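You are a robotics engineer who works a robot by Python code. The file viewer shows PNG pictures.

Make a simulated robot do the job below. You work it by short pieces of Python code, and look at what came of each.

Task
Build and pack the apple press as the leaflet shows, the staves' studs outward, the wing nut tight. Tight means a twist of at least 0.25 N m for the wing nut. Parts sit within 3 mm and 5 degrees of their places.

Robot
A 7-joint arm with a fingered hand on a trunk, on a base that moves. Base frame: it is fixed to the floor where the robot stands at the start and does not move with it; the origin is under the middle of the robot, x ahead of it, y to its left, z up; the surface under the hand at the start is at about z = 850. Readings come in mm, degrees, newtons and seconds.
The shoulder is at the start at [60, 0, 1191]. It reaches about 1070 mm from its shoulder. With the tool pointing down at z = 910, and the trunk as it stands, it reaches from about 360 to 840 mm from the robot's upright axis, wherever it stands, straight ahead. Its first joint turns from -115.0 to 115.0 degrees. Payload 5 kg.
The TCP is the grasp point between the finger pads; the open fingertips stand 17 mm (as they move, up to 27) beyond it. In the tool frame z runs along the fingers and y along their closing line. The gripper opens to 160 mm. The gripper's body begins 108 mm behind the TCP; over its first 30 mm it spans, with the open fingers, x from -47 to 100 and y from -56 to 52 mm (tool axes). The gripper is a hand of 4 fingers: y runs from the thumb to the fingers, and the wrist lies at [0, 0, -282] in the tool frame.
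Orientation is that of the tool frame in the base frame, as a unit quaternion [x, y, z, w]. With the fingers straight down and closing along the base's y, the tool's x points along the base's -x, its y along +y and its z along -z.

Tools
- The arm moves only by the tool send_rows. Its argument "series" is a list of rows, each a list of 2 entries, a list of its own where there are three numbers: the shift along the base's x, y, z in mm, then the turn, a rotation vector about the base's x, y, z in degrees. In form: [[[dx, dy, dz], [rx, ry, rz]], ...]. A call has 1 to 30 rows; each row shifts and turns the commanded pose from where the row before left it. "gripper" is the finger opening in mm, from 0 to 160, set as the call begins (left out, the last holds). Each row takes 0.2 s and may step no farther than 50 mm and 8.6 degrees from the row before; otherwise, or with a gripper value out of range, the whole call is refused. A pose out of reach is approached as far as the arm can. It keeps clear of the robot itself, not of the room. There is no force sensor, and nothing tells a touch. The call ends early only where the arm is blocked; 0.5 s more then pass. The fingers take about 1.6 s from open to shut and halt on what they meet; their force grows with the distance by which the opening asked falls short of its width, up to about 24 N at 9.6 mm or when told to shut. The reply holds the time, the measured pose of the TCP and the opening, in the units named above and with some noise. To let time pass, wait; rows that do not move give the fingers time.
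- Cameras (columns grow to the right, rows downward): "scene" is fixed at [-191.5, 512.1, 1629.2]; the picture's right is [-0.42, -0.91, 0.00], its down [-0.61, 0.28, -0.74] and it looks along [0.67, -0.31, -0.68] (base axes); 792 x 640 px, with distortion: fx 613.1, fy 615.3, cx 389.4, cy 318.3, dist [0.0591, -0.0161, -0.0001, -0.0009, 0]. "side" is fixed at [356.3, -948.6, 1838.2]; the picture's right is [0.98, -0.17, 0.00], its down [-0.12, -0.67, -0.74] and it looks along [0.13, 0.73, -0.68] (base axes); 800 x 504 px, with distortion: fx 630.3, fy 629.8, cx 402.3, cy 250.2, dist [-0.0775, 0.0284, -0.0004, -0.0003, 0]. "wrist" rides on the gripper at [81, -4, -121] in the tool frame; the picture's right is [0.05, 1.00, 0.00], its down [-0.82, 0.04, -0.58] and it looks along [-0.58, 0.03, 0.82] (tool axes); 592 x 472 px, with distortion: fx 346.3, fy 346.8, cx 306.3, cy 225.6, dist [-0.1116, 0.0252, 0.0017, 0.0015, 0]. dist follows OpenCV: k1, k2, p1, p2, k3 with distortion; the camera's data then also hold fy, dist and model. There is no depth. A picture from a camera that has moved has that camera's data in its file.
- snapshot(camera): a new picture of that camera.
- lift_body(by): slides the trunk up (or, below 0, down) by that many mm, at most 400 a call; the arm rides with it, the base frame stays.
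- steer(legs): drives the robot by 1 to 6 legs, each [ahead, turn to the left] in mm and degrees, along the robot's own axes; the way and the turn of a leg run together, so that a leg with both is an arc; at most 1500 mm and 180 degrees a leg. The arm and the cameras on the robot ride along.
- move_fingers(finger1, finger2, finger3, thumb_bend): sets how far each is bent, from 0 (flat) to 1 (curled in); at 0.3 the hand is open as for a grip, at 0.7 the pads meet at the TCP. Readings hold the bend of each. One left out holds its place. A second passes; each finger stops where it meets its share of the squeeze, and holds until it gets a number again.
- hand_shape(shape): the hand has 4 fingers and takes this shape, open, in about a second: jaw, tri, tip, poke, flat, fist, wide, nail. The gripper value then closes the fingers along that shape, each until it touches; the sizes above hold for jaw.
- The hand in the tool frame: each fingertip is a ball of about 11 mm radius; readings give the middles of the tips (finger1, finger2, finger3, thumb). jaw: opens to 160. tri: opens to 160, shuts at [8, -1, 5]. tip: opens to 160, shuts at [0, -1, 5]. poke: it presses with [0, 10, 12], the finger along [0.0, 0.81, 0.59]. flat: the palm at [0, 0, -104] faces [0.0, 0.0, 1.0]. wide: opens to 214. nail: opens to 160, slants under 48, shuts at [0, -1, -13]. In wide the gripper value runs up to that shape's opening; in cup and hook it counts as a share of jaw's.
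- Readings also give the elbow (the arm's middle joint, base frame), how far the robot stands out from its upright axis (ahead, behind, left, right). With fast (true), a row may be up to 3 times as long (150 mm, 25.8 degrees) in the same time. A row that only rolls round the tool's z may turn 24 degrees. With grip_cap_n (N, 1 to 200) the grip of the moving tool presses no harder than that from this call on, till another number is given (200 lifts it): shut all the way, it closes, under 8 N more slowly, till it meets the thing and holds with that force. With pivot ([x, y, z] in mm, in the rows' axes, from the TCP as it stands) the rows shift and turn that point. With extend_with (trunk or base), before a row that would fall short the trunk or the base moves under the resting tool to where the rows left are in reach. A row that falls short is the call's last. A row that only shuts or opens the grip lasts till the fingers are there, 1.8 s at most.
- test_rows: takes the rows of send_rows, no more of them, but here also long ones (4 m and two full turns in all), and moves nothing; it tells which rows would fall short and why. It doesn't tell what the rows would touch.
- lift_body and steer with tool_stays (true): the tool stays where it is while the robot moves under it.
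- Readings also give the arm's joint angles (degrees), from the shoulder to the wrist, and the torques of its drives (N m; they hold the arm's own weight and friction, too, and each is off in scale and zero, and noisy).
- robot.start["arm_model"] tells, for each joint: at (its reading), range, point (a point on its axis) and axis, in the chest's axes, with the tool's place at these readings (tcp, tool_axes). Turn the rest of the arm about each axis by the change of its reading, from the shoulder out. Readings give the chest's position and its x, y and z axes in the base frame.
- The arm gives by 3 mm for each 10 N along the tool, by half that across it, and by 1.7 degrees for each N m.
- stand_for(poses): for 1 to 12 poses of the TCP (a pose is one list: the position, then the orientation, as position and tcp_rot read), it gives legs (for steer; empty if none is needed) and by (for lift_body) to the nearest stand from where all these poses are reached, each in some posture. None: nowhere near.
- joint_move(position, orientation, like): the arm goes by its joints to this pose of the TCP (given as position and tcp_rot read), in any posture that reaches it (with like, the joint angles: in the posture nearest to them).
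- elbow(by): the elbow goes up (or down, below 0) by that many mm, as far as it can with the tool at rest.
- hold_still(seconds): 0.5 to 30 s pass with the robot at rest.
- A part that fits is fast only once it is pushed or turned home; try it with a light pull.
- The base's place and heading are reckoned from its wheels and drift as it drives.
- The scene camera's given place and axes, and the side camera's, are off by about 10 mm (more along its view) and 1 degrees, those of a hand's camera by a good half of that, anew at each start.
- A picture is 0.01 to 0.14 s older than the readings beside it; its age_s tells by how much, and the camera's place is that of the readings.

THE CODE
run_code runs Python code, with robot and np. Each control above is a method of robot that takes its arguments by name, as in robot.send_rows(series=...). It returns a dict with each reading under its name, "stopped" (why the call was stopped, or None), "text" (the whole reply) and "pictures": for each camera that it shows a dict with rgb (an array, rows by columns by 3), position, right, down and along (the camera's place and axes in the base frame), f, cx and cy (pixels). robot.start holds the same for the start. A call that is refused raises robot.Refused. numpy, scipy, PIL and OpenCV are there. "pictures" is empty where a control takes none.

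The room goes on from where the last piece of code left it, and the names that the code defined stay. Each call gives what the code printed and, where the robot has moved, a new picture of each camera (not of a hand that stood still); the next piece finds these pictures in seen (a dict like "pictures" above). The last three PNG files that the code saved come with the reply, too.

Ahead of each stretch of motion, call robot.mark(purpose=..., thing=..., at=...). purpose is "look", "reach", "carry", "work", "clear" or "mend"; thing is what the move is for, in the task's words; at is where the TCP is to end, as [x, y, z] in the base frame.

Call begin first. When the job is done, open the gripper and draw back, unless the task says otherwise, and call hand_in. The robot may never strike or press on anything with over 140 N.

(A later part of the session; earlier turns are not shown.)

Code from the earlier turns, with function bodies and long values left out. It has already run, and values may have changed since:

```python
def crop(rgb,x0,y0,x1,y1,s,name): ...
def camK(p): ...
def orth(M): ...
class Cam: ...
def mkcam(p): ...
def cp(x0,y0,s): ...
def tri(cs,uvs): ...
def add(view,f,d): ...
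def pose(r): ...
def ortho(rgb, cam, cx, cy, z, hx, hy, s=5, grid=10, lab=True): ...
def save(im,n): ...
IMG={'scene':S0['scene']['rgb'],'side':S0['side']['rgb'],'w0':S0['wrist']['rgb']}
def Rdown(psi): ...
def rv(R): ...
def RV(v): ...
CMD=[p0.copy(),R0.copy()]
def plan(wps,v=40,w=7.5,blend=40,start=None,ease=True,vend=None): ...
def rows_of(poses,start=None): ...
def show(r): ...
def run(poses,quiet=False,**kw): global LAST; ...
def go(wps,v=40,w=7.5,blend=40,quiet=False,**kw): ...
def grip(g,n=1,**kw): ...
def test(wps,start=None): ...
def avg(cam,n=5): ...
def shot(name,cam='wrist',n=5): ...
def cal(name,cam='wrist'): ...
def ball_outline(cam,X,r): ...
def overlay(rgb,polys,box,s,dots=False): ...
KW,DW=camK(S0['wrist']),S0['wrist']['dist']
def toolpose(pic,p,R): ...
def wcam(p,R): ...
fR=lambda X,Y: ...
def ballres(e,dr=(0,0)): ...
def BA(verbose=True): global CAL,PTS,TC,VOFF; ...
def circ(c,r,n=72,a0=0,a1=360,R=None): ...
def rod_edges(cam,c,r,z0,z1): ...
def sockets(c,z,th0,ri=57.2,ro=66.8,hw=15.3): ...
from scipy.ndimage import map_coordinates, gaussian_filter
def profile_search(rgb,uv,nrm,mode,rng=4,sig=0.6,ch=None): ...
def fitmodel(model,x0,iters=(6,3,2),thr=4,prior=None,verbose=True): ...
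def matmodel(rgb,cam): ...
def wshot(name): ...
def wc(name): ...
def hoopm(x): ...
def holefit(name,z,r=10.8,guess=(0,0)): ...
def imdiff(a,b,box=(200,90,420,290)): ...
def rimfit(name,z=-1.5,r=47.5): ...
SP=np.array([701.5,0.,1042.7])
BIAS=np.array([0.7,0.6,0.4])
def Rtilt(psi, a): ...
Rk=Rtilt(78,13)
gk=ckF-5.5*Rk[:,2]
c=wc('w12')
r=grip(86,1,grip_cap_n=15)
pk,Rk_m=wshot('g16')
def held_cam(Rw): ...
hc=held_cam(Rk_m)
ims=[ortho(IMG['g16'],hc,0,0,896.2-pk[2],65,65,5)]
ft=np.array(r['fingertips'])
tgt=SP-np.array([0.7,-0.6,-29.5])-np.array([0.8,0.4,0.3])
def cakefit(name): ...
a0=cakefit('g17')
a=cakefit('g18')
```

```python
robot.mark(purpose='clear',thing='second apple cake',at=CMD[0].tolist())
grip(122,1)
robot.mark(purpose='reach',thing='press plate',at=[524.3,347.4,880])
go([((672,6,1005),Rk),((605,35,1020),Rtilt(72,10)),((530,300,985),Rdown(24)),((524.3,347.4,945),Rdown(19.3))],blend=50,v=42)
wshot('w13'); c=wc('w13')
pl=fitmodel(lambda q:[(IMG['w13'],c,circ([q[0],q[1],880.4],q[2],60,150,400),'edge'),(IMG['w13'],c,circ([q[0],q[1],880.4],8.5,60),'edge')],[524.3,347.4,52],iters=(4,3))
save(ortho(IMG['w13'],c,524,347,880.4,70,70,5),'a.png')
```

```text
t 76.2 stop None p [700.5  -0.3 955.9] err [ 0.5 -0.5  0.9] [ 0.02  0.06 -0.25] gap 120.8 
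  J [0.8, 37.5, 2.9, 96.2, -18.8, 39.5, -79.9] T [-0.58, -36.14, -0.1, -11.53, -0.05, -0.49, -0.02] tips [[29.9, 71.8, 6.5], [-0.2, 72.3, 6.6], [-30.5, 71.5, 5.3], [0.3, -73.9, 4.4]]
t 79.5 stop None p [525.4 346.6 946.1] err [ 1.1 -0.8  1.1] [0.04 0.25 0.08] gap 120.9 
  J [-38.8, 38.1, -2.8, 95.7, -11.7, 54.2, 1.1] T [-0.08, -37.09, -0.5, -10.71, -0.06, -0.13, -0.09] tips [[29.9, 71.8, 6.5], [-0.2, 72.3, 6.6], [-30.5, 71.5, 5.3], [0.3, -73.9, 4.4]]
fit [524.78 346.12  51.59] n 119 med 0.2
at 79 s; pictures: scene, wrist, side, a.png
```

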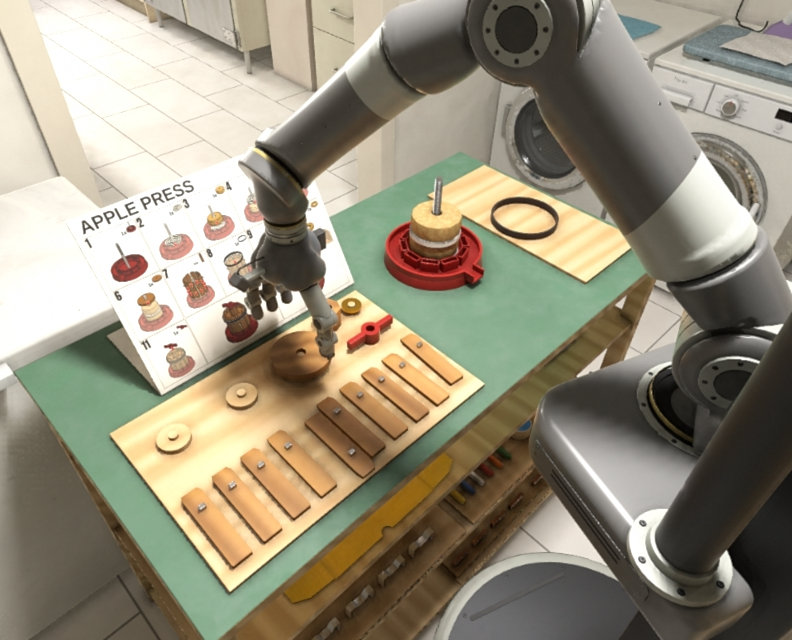

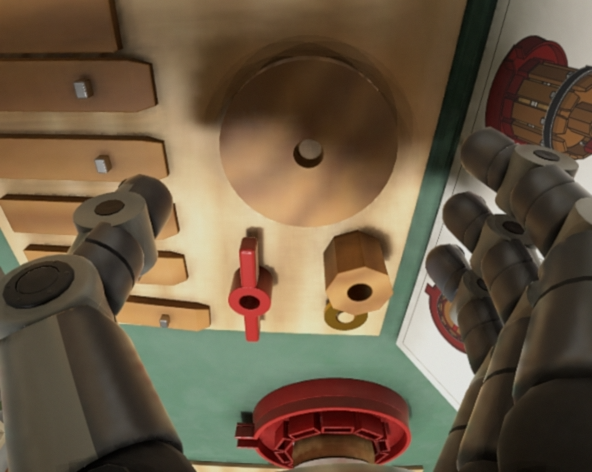

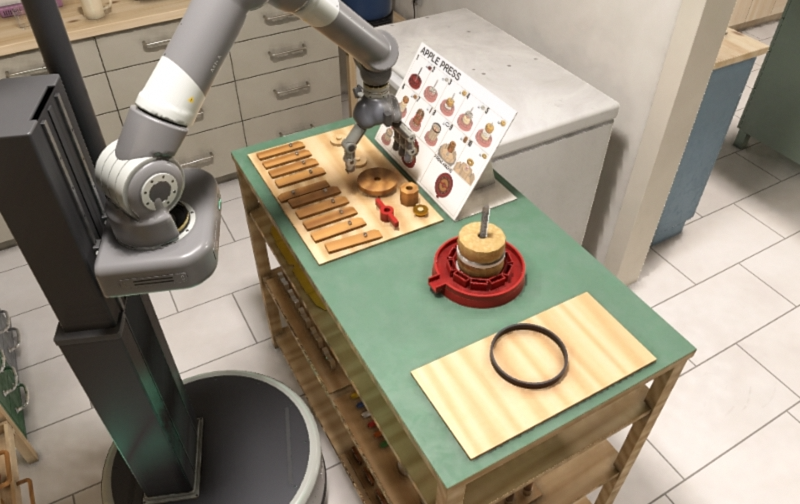

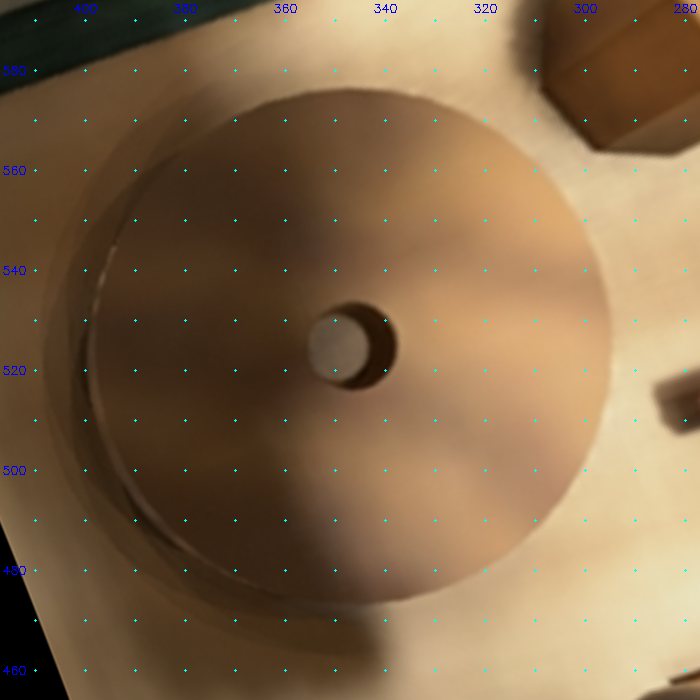

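```python
go([((524.4,346.8,879.3),None)],v=30)
r=grip(88,2,grip_cap_n=12)
pp,_=wshot('g21')
def platefit(name,z=None): return fitmodel(lambda q:[(IMG[name],TC,circ(q[:3],51.8,60,100,260,R=RV([q[3],q[4],0])),'edge'),(IMG[name],TC,circ(q[:3],51.8,30,-60,60,R=RV([q[3],q[4],0])),'edge'),(IMG[name],TC,circ(q[:3],8.5,60,R=RV([q[3],q[4],0])),'edge')],[0,-1,-0.5,0,0],iters=(5,3,2),thr=2)
m=platefit('g21')
if abs(m[0])<4:
    robot.mark(purpose='carry',thing='press plate',at=[701,0,979])
    go([((524.4,346.8,915),None)],v=15)
    wshot('g22'); m=platefit('g22')
```

```text
t 80.6 stop None p [525.7 347.  879.6] err [1.3 0.2 0.3] [0.04 0.25 0.08] gap 120.9 
  J [-38.3, 44.5, -2.2, 95.8, -9.4, 46.4, 3.1] T [-0.26, -38.73, -0.87, -9.73, -0.01, -0.24, -0.03] tips [[29.9, 71.8, 6.5], [-0.2, 72.3, 6.6], [-30.5, 71.5, 5.3], [0.3, -73.9, 4.4]]
t 82.5 stop None p [525.7 346.5 879.4] err [ 1.3 -0.3  0.1] [0.13 0.19 0.08] gap 88.4 
  J [-38.2, 44.4, -2.2, 96.0, -9.3, 46.1, 3.2] T [-0.34, -37.37, -0.52, -9.83, 0.09, 0.45, -0.09] tips [[30.2, 51.2, 6.5], [-0.1, 57.1, 6.2], [-29.9, 49.4, 6.7], [0.2, -61.1, 3.8]]
fit [ 0.93 -0.56 -0.37  0.34 -0.33] n 143 med 0.2
t 84.0 stop None p [524.8 347.1 916.5] err [0.4 0.3 1.5] [0.13 0.19 0.08] gap 89.0 
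  J [-38.4, 40.7, -2.4, 96.3, -10.7, 50.2, 2.2] T [-0.09, -36.95, -0.57, -10.99, -0.05, 0.05, -0.1] tips [[30.2, 51.2, 6.5], [-0.1, 57.1, 6.2], [-29.9, 49.4, 6.7], [0.4, -62.6, 4.5]]
fit [ 0.79 -1.25 -0.11  0.34 -1.14] n 148 med 0.22
at 84 s; pictures: scene, wrist, side
```

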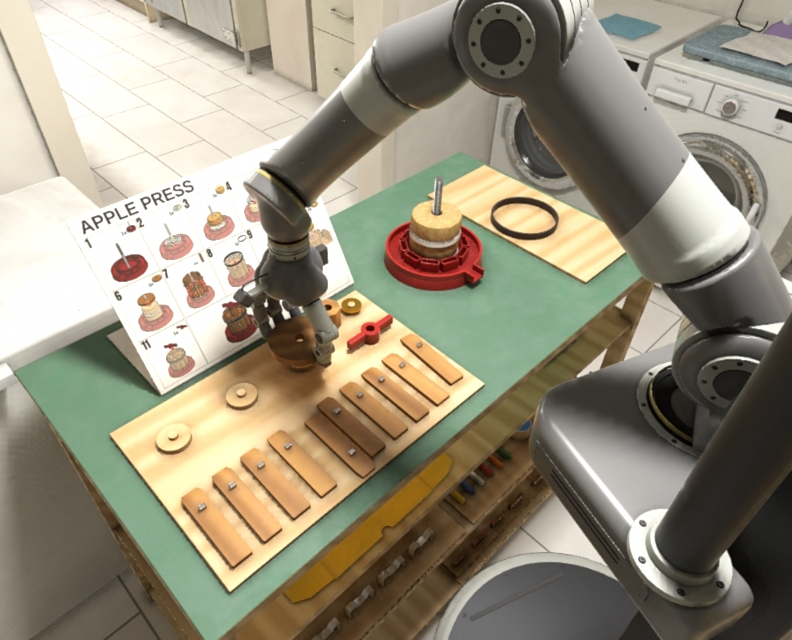

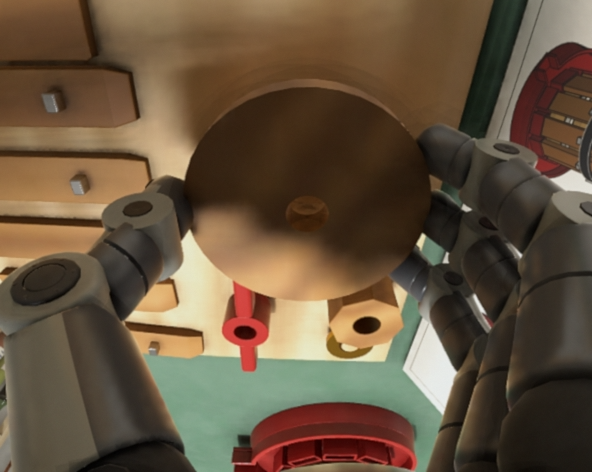

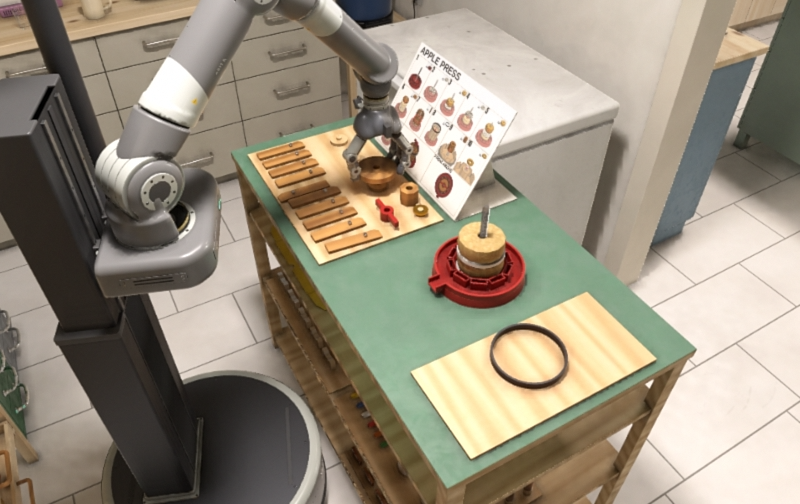

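```python
R=CMD[1]; tgt=SP-R@np.array([m[0]+0.2,m[1],14.3])-BIAS
go([((535,320,1010),None),((668,90,1078),None),(tgt+[0,0,16],None),(tgt+[0,0,3],None)],blend=70,v=40)
wshot('g23'); m2=platefit('g23')
if np.abs(m2-m)[:3].max()<1.2:
    x,y=CMD[0][:2]
    go([((x,y,1040),None)],v=12)
    wshot('g24'); m3=platefit('g24')
    if np.abs(m3-m2).max()<1.8:
        go([((x,y,979.5),None)],v=22)
        wshot('g25'); m3=platefit('g25')
```

```text
t 87.1 stop None p [ 701.6   -0.7 1061. ] err [-0.71  0.42  1.4 ] [0.27 0.37 0.08] gap 89.0 
  J [-4.1, 38.2, -6.7, 76.8, -17.1, 77.4, -44.4] T [-0.56, -40.54, -2.15, -12.94, -0.1, -0.17, -0.05] tips [[30.2, 51.2, 6.5], [-0.1, 57.1, 6.2], [-29.9, 49.4, 6.7], [0.4, -62.6, 4.5]]
fit [ 0.94 -1.16 -0.2   0.5  -0.79] n 141 med 0.28
t 88.2 stop None p [ 700.8   -1.4 1041.8] err [-1.51 -0.28  1.8 ] [0.2  0.28 0.08] gap 89.0 
  J [-4.1, 39.3, -6.5, 77.8, -16.2, 74.7, -43.4] T [0.11, -40.25, -1.1, -13.21, 0.13, -0.09, 0.02] tips [[30.2, 51.2, 6.5], [-0.1, 57.1, 6.2], [-29.9, 49.4, 6.7], [0.4, -62.6, 4.5]]
fit [ 0.98 -1.08 -0.23  0.65 -0.75] n 147 med 0.31
t 89.7 stop None p [702.1  -0.6 980.9] err [-0.21  0.52  1.4 ] [0.2  0.28 0.08] gap 89.0 
  J [-4.8, 43.3, -7.5, 80.4, -12.0, 66.9, -41.9] T [-0.41, -41.16, -1.61, -12.13, 0.07, -0.29, -0.03] tips [[30.2, 51.2, 6.5], [-0.1, 57.1, 6.2], [-29.9, 49.4, 6.7], [0.4, -62.6, 4.5]]
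fit [ 0.83 -1.4   0.02  0.17 -1.04] n 124 med 0.43
at 90 s; pictures: scene, wrist, side
```

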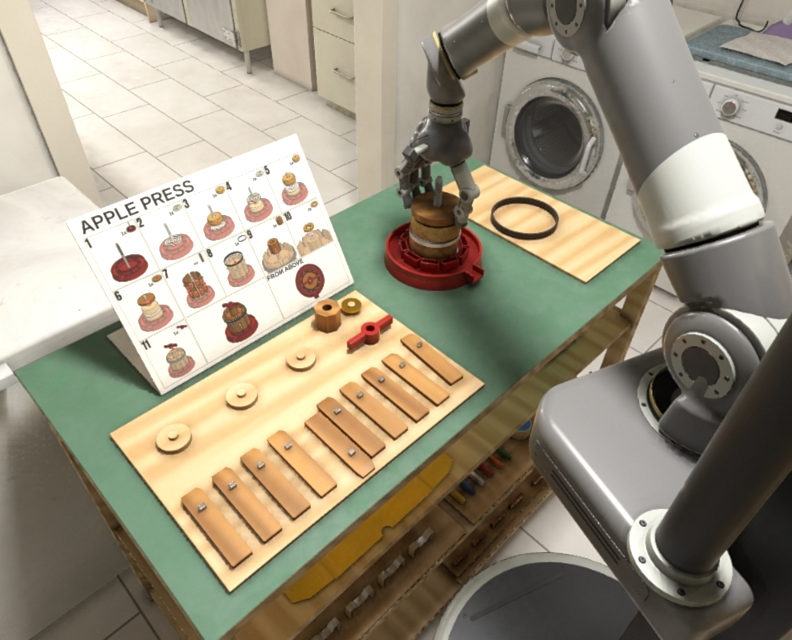

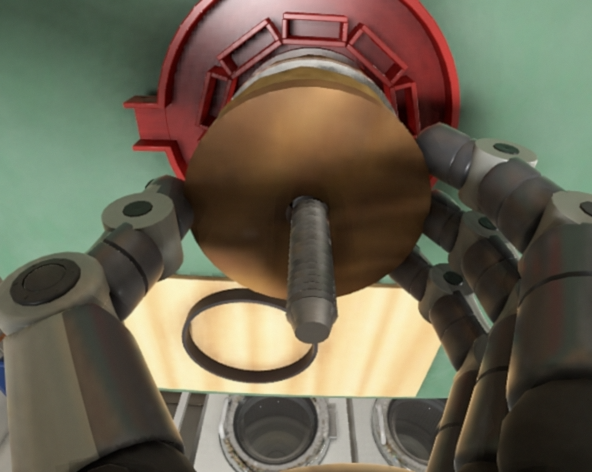

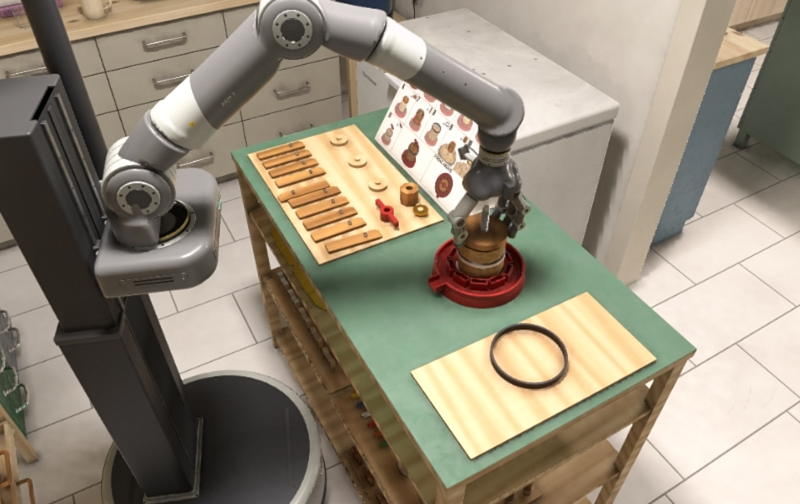

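```python
U=np.array([np.cos(np.radians(19.3)),np.sin(np.radians(19.3)),0]); V=np.array([-U[1],U[0],0]); ZB=855.4
def stave_edges(o,ang,z0=ZB,L=130,W=28,T=8,tl=12,tw=3,tt=3.5,R=None):
    """o: point on centreline at the top end, on the inner (lying) face. local: a along toward bottom, w across, n stud normal"""
    if R is None:
        a=-np.array([np.cos(np.radians(ang)),np.sin(np.radians(ang)),0]); n=np.array([0,0,1.]); R=np.c_[a,np.cross(n,a),n]; o=np.array([o[0],o[1],z0])
    h=W/2
    top=np.array([[0,-h+tw,T-tt],[tl,-h,T],[L,-h,T],[L,h,T],[tl,h,T],[0,h-tw,T-tt],[0,-h+tw,T-tt]])
    bot=top.copy(); bot[:,2]=0
    return [o+P@R.T for P in (top,bot)]
def densify(P,n=12): return np.vstack([np.linspace(P[i],P[i+1],n) for i in range(len(P)-1)])
def rotcam(c,ang,o):  # camera in a frame rotated by ang about z, origin o
    Q=RV([0,0,-ang]); return Cam(c.K,c.d,Q@c.R,Q@(c.t-np.array(o)))
ims=[]
for v in ['w1','w13','w0']:
    c=VOFF[v] if v in VOFF else wc(v)
    ims.append(ortho(IMG[v],rotcam(c,19.3,[*PTS['s9'][:2],0]),-30,25,ZB+8,80,100,3.6))
save(np.vstack([np.hstack(ims[:2])]),'a.png')
save(overlay(IMG['w1'],[],(60,0,280,220),6),'b.png')
```

```text
at 90 s; pictures: a.png, b.png
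```

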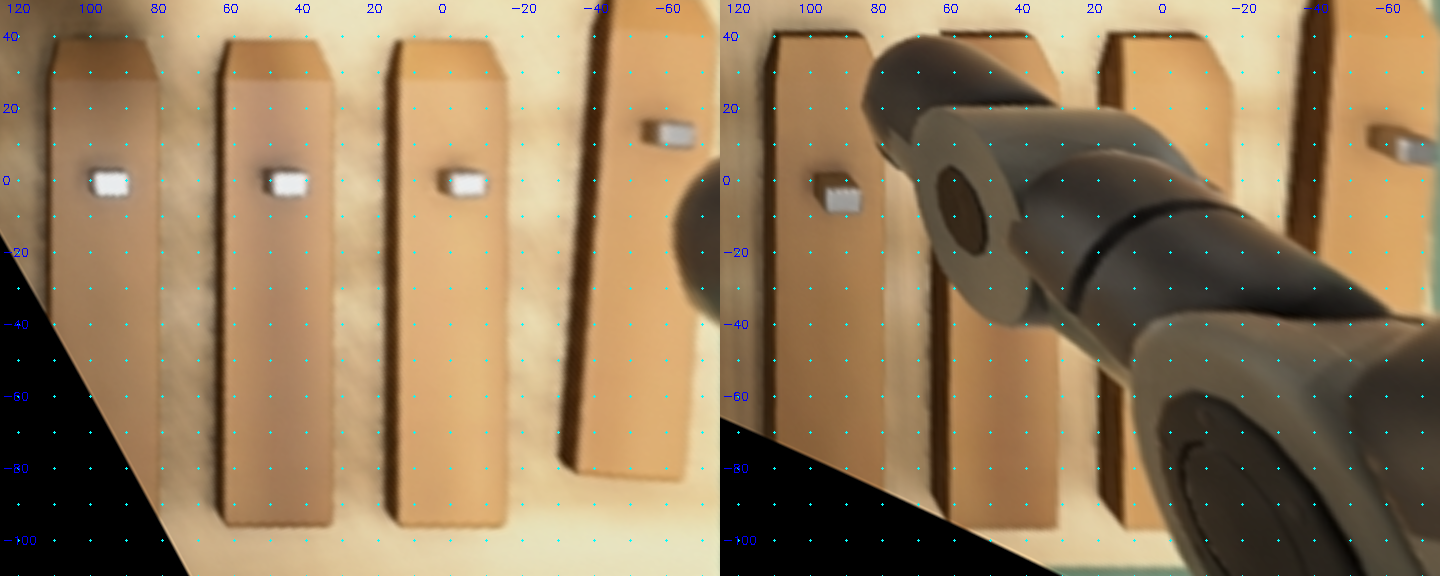

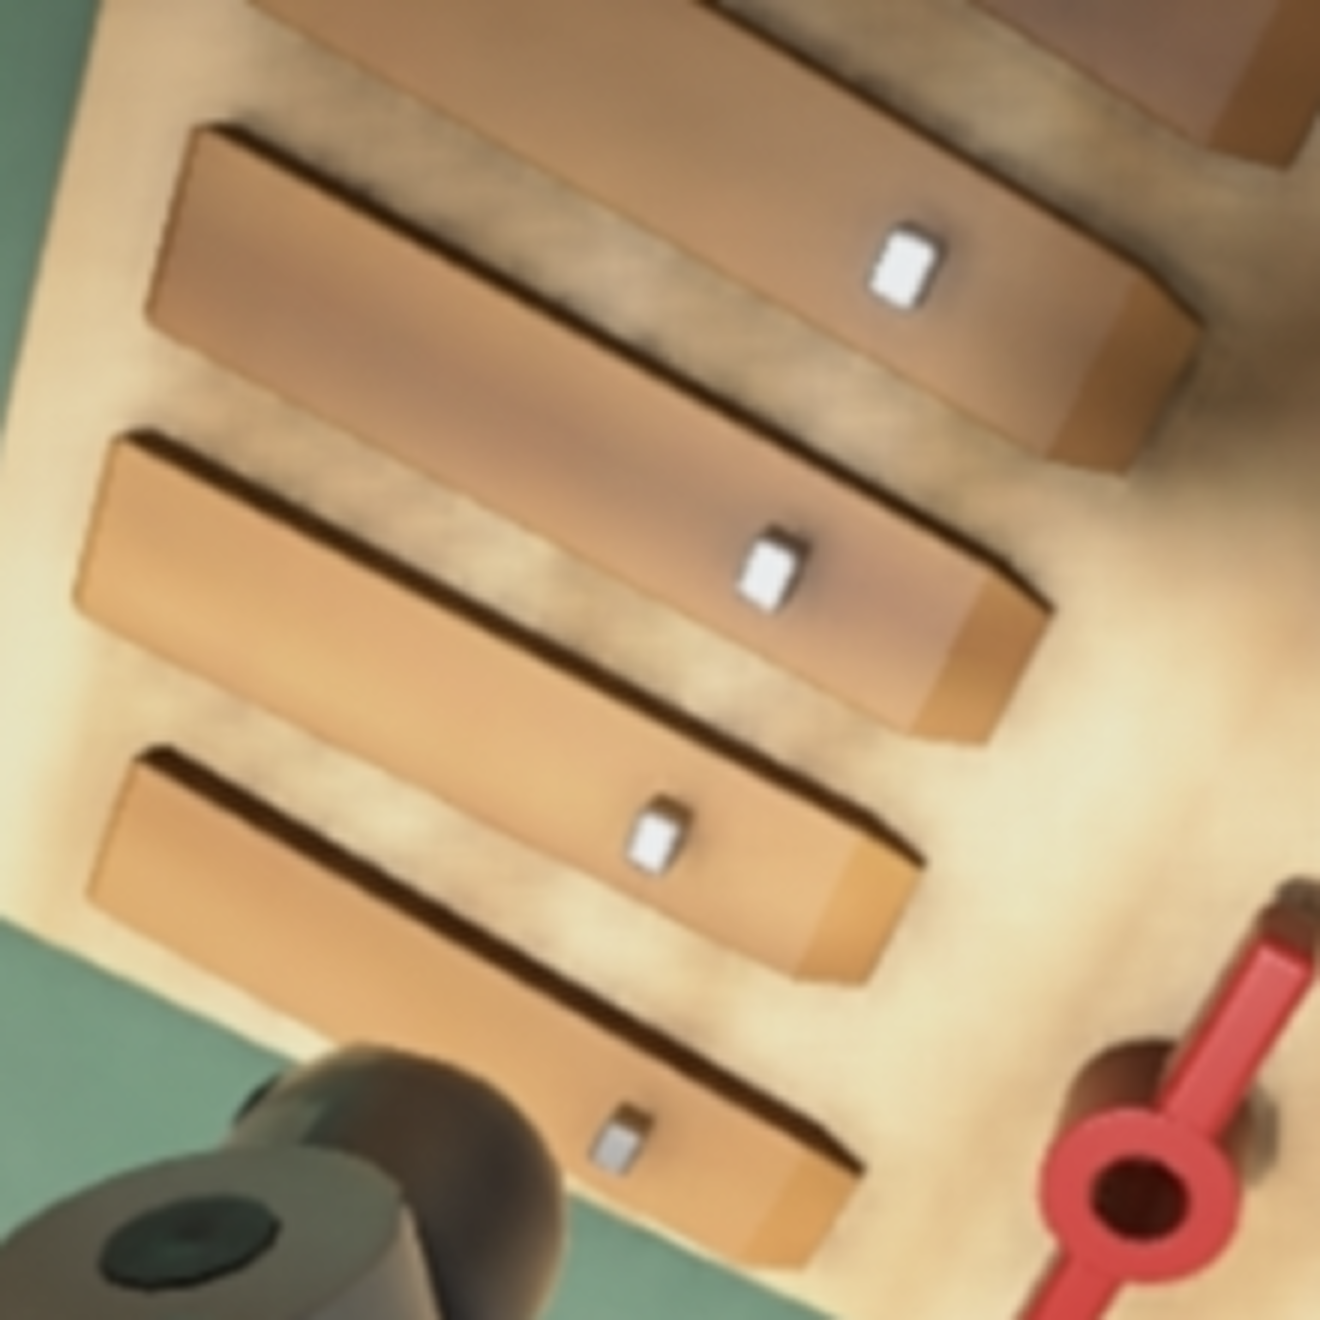

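```python
def seg(a,b,n=14,m=0.08): 
    a=np.array(a,float);b=np.array(b,float); return a+np.linspace(m,1-m,n)[:,None]*(b-a)
# socket fit on the clean close view w7 (+w0)
def sockmodel(views,ks):
    def f(x):
        out=[]
        for v in views:
            c=VOFF[v] if v in VOFF else wc(v)
            S=sockets(x[:2],x[2],x[3],x[4],x[5],x[6]); O=sockets(x[:2],x[2],x[3],x[4]-x[7],x[5]+x[7],x[6]+x[7])
            for k in ks[v]:
                for i in range(4): out.append((IMG[v],c,seg(S[k][i],S[k][i+1],8 if i%2==0 else 3,.2),'edge'))
                out.append((IMG[v],c,seg(O[k][2],O[k][3],8,.2),'edge'))
        return out
    return f
xs=fitmodel(sockmodel(['w7'],{'w7':[0,1,2,3,4,5,6,7,9]}),[701.2,0.4,891.5,1.4,58.3,68.3,15.7,2.0],iters=(1.5,1.2,1),thr=3,prior=[9,9,.01,9,9,9,9,9])
c=wc('w7')
save(overlay(IMG['w7'],[c.proj(s) for s in sockets(xs[:2],xs[2],xs[3],*xs[4:7])],(170,0,450,270),5),'a.png')
im=ortho(IMG['w7'],rotcam(c,1.4+108,[xs[0],xs[1],0]),63,0,891.5,18,28,16,5); im2=ortho(IMG['w7'],rotcam(c,1.4+108,[xs[0],xs[1],0]),63,0,869,18,28,16,5)
save(np.hstack([im,im2]),'b.png')
```

```text
fit [700.92   0.38 891.5    1.63  57.58  67.7   15.53   2.66] n 263 med 0.27
at 90 s; pictures: a.png, b.png
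```

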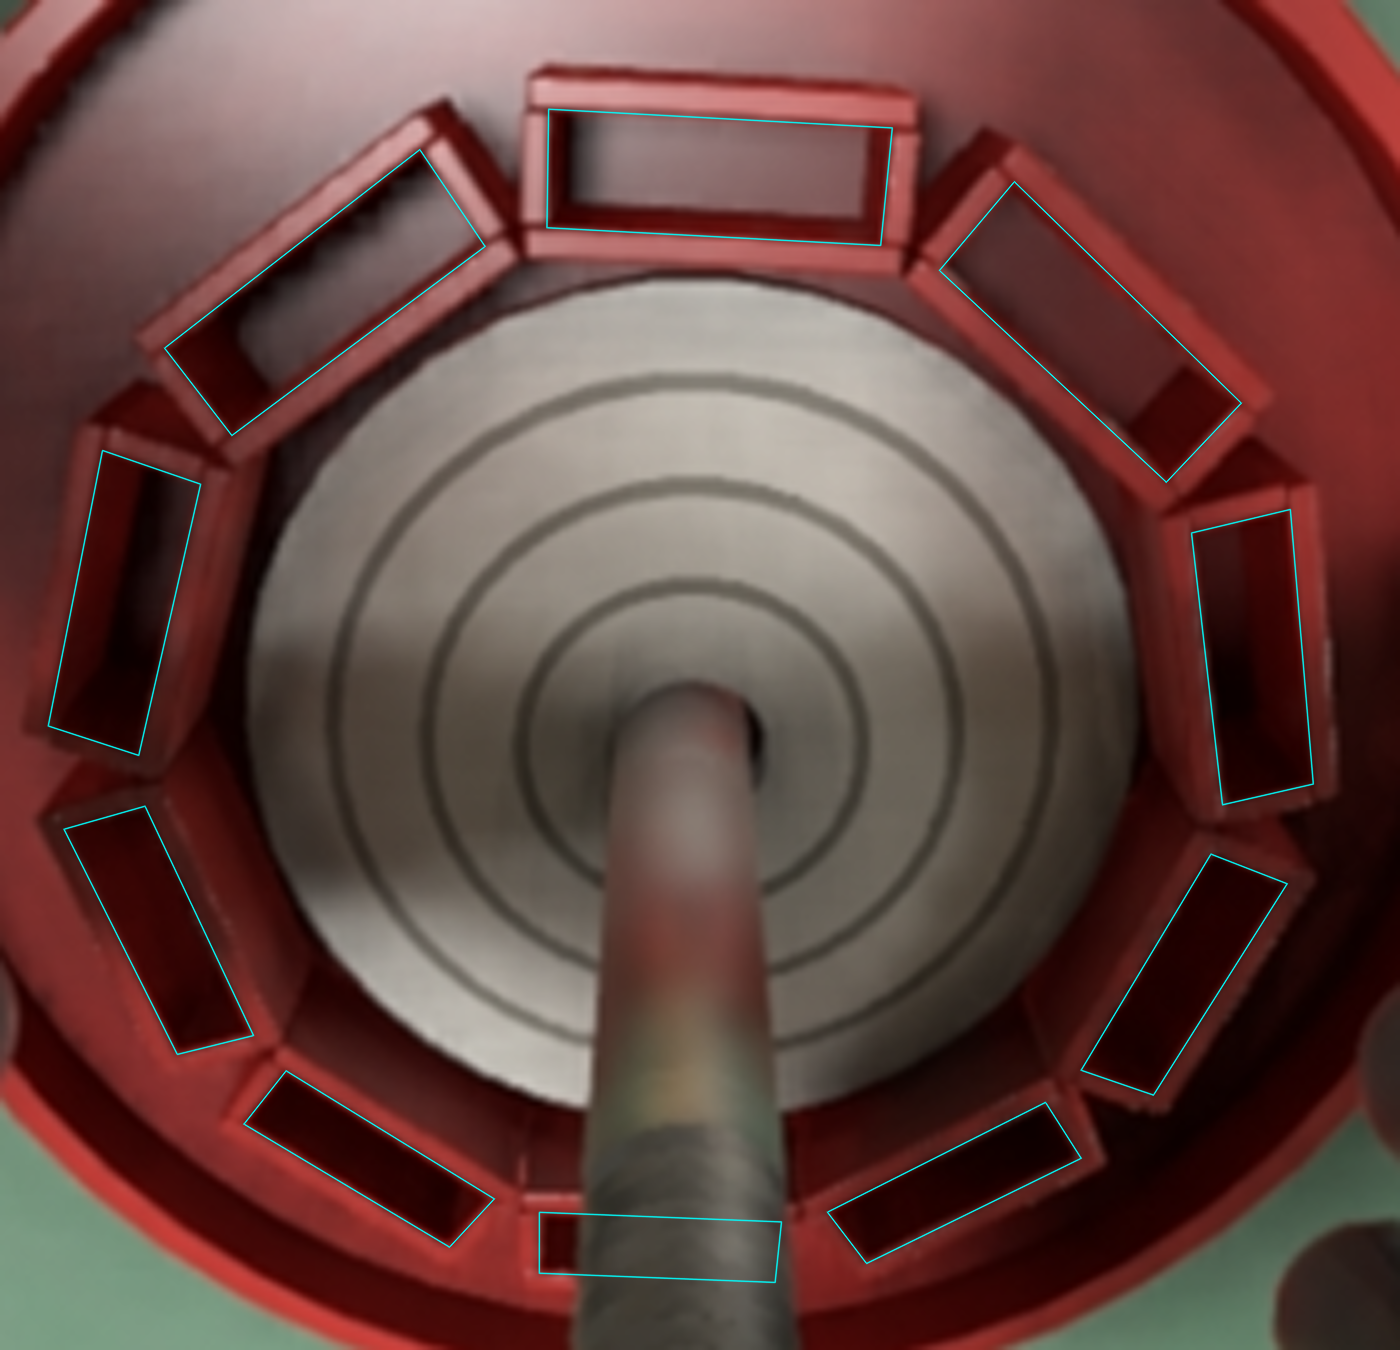

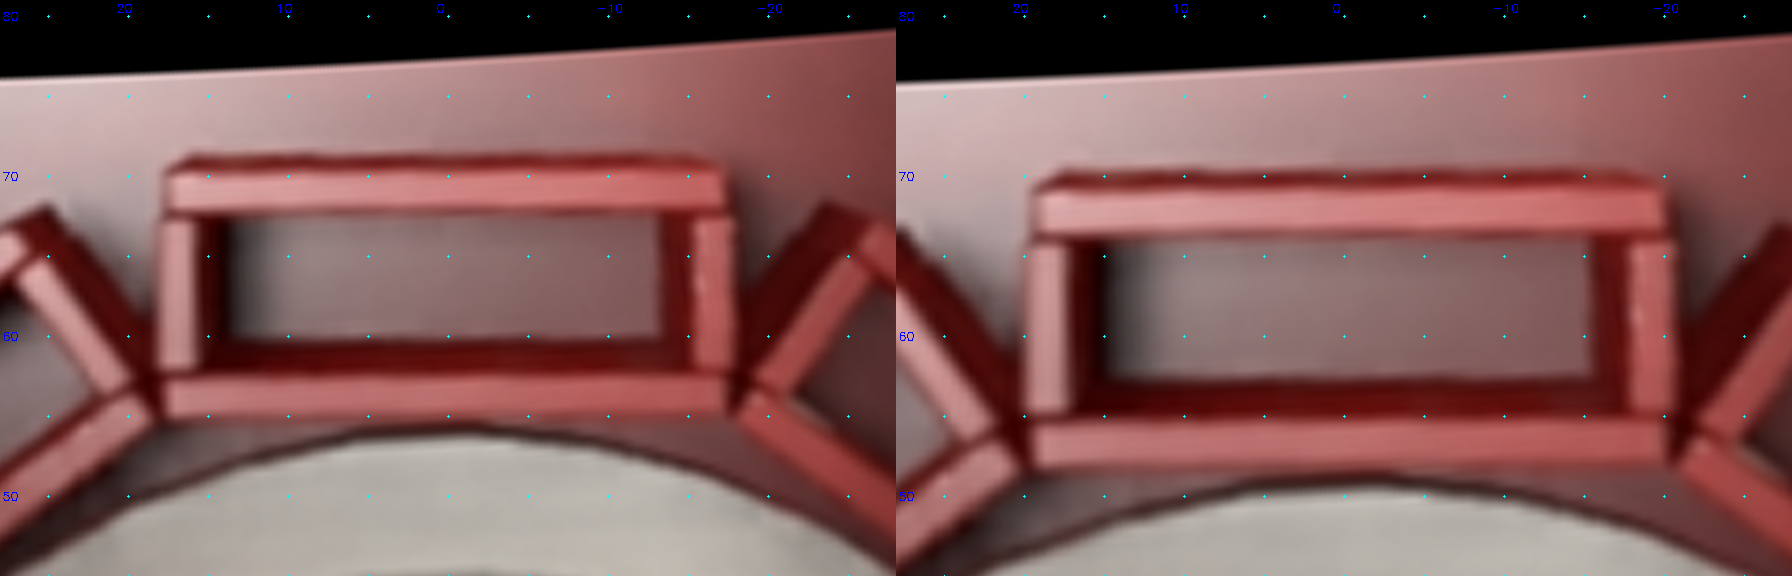

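```python
PC=np.array([701.1,0.3]); TH0=1.63; RS=62.65
def dirv(a): return np.array([np.cos(np.radians(a)),np.sin(np.radians(a)),0])
robot.mark(purpose='clear',thing='press plate',at=CMD[0].tolist())
LAST=robot.hand_shape(shape='tip'); show(LAST); print(LAST['bend'])
wshot('w14')
ang=16.5; pin=np.array([*PTS['s10'][:2],0])+25*dirv(ang)
robot.mark(purpose='reach',thing='first stave',at=[pin[0],pin[1],873])
go([((683,40,1020),None),((645,105,1030),Rdown(25)),((pin[0]+15,pin[1],985),Rdown(90)),((pin[0],pin[1],925),Rdown(ang+90))],blend=45)
wshot('w15'); print(LAST['bend'],LAST['shape'])
save(IMG['w14'],'a.png')
```

```text
t 90.6 stop None p [702.2  -0.6 980.7] err [-0.11  0.52  1.2 ] [0.23 0.12 0.08] gap 158.8 
  J [-4.8, 43.3, -7.5, 80.4, -11.9, 66.8, -41.9] T [-0.23, -40.2, -1.32, -12.59, 0.1, -0.03, -0.02] tips [[29.9, 118.1, -8.6], [0.0, 89.4, 7.3], [-30.5, 118.8, -9.2], [0.6, -88.6, 5.8]]
[0.08, 0.31, 0.08, 0.31]
t 94.5 stop None p [491.  156.5 927.2] err [-1.02  0.57  2.2 ] [0.1  0.13 0.05] gap 159.8 
  J [-8.5, 27.7, 13.0, 120.0, -20.8, 38.7, -87.4] T [-1.38, -26.77, 0.97, -8.42, 0.05, 0.11, -0.07] tips [[30.1, 123.6, -13.4], [0.4, 90.0, 5.9], [-29.6, 125.2, -14.4], [-0.2, -92.0, 3.9]]
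[0.01, 0.3, 0.01, 0.3] tip
at 94 s; pictures: scene, wrist, side, a.png
```

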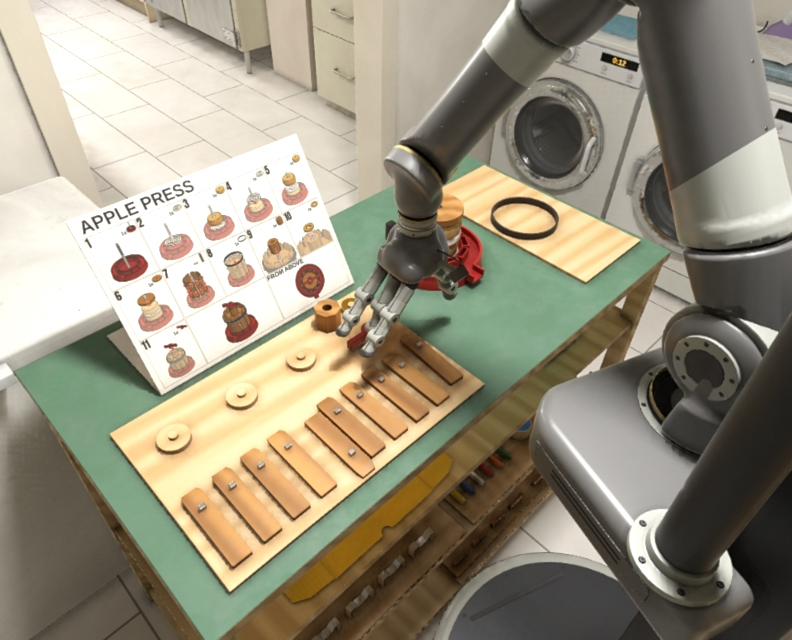

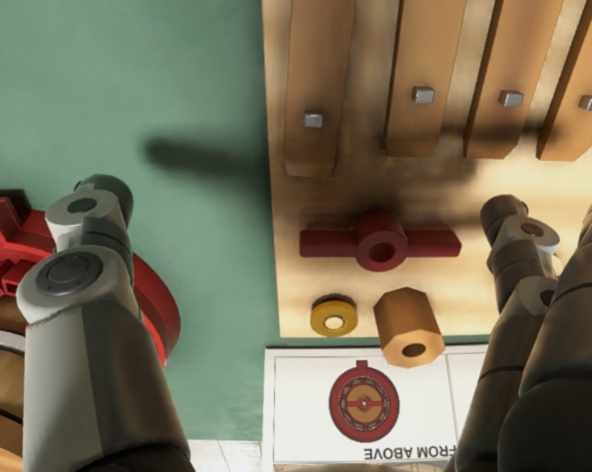

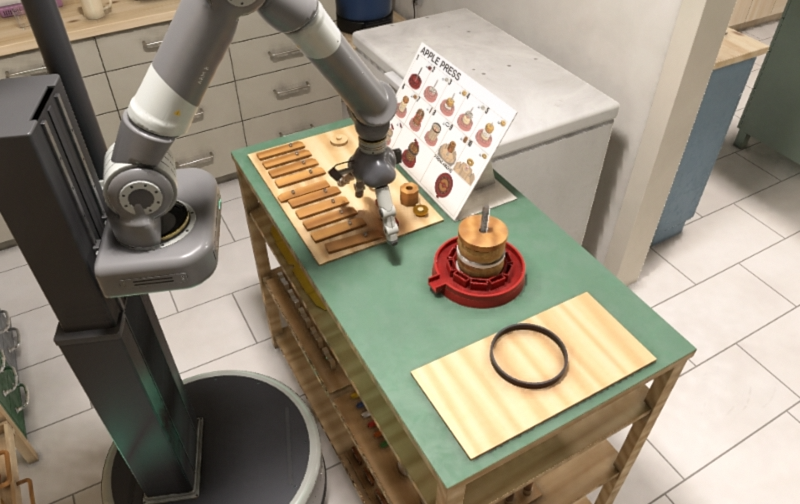

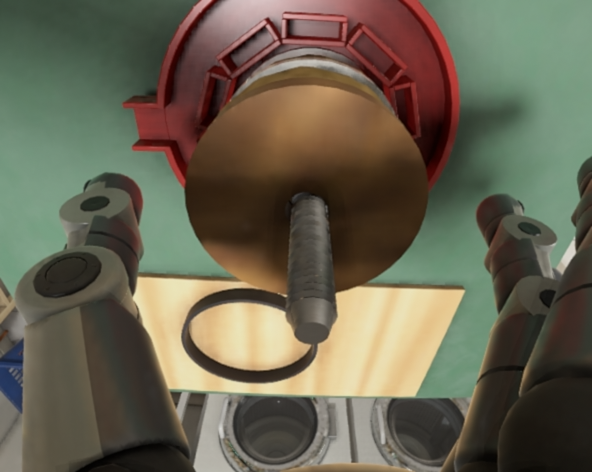

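```python
SL,SW,ST,STL,STW,STT=135.,30.,8.,11.,4.,3.
def stave_geom():
    h=SW/2
    Vx=np.array([[0,-h+STW,0],[0,h-STW,0],[STL,h,0],[SL,h,0],[SL,-h,0],[STL,-h,0],
                 [0,-h+STW,ST-STT],[0,h-STW,ST-STT],[STL,h,ST],[SL,h,ST],[SL,-h,ST],[STL,-h,ST]],float)
    F=[[0,1,2,3,4,5],[6,7,8,11],[8,9,10,11],[0,1,7,6],[1,2,8,7],[2,3,9,8],[3,4,10,9],[4,5,11,10],[5,0,6,11]]
    return Vx,F
def box_geom(c,h):
    Vx=np.array([[i,j,k] for i in(-1,1) for j in(-1,1) for k in(-1,1)],float)*h+c
    return Vx,[[0,1,3,2],[4,5,7,6],[0,1,5,4],[2,3,7,6],[0,2,6,4],[1,3,7,5]]
def vis_edges(Vx,F,o,R,cam):
    W=o+Vx@R.T; cen=W.mean(0); E={}
    for f in F:
        n=np.cross(W[f[1]]-W[f[0]],W[f[2]]-W[f[1]]); n/=np.linalg.norm(n)
        if n@(W[f].mean(0)-cen)<0: n=-n
        d=cam.t-W[f].mean(0); cs=n@d/np.linalg.norm(d)
        for i in range(len(f)): E.setdefault(tuple(sorted((f[i],f[(i+1)%len(f)]))),[]).append(cs)
    return [e for e,cs in E.items() if max(cs)>0.02]
def lying(q):
    a=-dirv(q[2]); n=np.array([0,0,1.]); return np.array([q[0],q[1],ZB+(q[3] if len(q)>3 else 0)]),np.c_[a,np.cross(n,a),n]
STUD=(np.array([39,0,12.2]),np.array([3,4.5,4.2]))
def stave_lines(o,R,cam,stud=True):
    out=[]
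    for Vx,F in [stave_geom()]+([box_geom(*STUD)] if stud else []):
        W=o+Vx@R.T; out+=[cam.proj(seg(W[a],W[b],10,0)) for a,b in vis_edges(Vx,F,o,R,cam)]
    return out
def stavemodel(views,posef,q0,skip=()):
    Vx,F=stave_geom(); Vs,Fs=box_geom(*STUD); o,R=posef(q0)
    ED=[[e for e in vis_edges(Vx,F,o,R,c) if e not in skip] for _,c in views]
    def f(q):
        o,R=posef(q); W=o+Vx@R.T; Ws=o+Vs@R.T; out=[]
        for (rgb,c),ed in zip(views,ED):
            for a,b in ed: out.append((rgb,c,seg(W[a],W[b],int(max(3,np.linalg.norm(W[a]-W[b])/4)),.12),'edge'))
            for a,b in [(1,3),(3,7),(7,5),(5,1)]: out.append((rgb,c,seg(Ws[a],Ws[b],3,.25),'edge'))
        return out
    return f
c=wc('w15')
q0=[*(PTS['s10'][:2]+39*dirv(16.5)[:2]),16.5,0]
q=fitmodel(stavemodel([(IMG['w15'],c)],lying,q0),q0,iters=(3,2,1.5),thr=2,prior=[3,3,3,.5])
q9=[*(PTS['s9'][:2]+39*dirv(19.3)[:2]),19.3,0]
q9=fitmodel(stavemodel([(IMG['w15'],c)],lying,q9),q9,iters=(3,2,1.5),thr=2,prior=[3,3,3,.5])
save(np.hstack([overlay(IMG['w15'],stave_lines(*lying(q),c)+stave_lines(*lying(q9),c),(260,0,470,200),4.4),overlay(IMG['w15'],[],(260,0,470,200),4.4)]),'a.png'); print(q0)
```

```text
Traceback (most recent call last):
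  File "code43", line 40, in <module>
    q=fitmodel(stavemodel([(IMG['w15'],c)],lying,q0),q0,iters=(3,2,1.5),thr=2,prior=[3,3,3,.5])
  File "code17", line 25, in fitmodel
    s=least_squares(res,x,loss='cauchy',f_scale=0.4); x=s.x
  File "code17", line 22, in res
    r=[((cam.proj(P)-m)*n).sum(1)[ok] for (rgb,cam,P,mode),(m,n,ok) in zip(model(x),T)]
         ~~~~~~~~~~~^~
ValueError: operands could not be broadcast together with shapes (31,2) (30,2)
at 94 s; pictures: none, as the robot has not moved
```

```python
_gcache={}
def profile_search(rgb,uv,nrm,mode,rng=4,sig=0.6,ch=None):
    key=(id(rgb),sig)
    if key not in _gcache:
        from scipy.ndimage import spline_filter
        _gcache[key]=(rgb,[spline_filter(gaussian_filter(rgb[...,k].astype(np.float32),sig),3) for k in range(3)])
    G=_gcache[key][1]; ts=np.arange(-rng,rng+.01,0.1)
    P=uv[:,None,:]+ts[None,:,None]*nrm[:,None,:]
    pr=np.stack([map_coordinates(G[k],[P[...,1],P[...,0]],order=3,mode='nearest',prefilter=False) for k in range(3)],-1)
    if mode=='dark':
        m=pr.mean(-1); sc=-(m-np.linspace(m[:,0],m[:,-1],len(ts)).T)
    else:
        d=np.gradient(pr,axis=1)*10
        sc=np.linalg.norm(d,axis=-1) if mode=='edge' else (d@np.array(ch if ch is not None else [1,1,1.]))*(1 if mode=='up' else -1)
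    i=sc.argmax(1); q=sc.max(1); ok=(i>1)&(i<len(ts)-2)&(uv[:,0]>3)&(uv[:,1]>3)&(uv[:,0]<rgb.shape[1]-4)&(uv[:,1]<rgb.shape[0]-4)
    return uv+ts[i][:,None]*nrm,q,ok
def stavemodel(views,posef,q0,skip=()):
    Vx,F=stave_geom(); Vs,Fs=box_geom(*STUD); o,R=posef(q0)
    ED=[[e for e in vis_edges(Vx,F,o,R,c) if e not in skip] for _,c in views]
    def f(q):
        o,R=posef(q); W=o+Vx@R.T; Ws=o+Vs@R.T; out=[]
        for (rgb,c),ed in zip(views,ED):
            for a,b in ed: out.append((rgb,c,seg(W[a],W[b],int(max(3,np.linalg.norm(Vx[a]-Vx[b])/4)),.12),'edge'))
            for a,b in [(1,3),(3,7),(7,5),(5,1)]: out.append((rgb,c,seg(Ws[a],Ws[b],3,.25),'edge'))
        return out
    return f
q=fitmodel(stavemodel([(IMG['w15'],c)],lying,q0),q0,iters=(3,2,1.5),thr=2,prior=[3,3,3,.5])
q9=[*(PTS['s9'][:2]+39*dirv(19.3)[:2]),19.3,0]; print(q9)
q9=fitmodel(stavemodel([(IMG['w15'],c)],lying,q9),q9,iters=(3,2,1.5),thr=2,prior=[3,3,3,.5])
save(np.hstack([overlay(IMG['w15'],stave_lines(*lying(q),c)+stave_lines(*lying(q9),c),(260,0,470,200),4.4),overlay(IMG['w15'],[],(260,0,470,200),4.4)]),'a.png'); print(q0)
```

```text
fit [506.29 160.88  15.18  -0.26] n 72 med 0.21
[np.float64(473.6037419538839), np.float64(209.7235090471305), 19.3, 0]
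fit [474.99 211.65  19.24  -2.6 ] n 50 med 0.16
[np.float64(505.44400711808095), np.float64(159.9100039439674), 16.5, 0]
at 94 s; pictures: a.png
```

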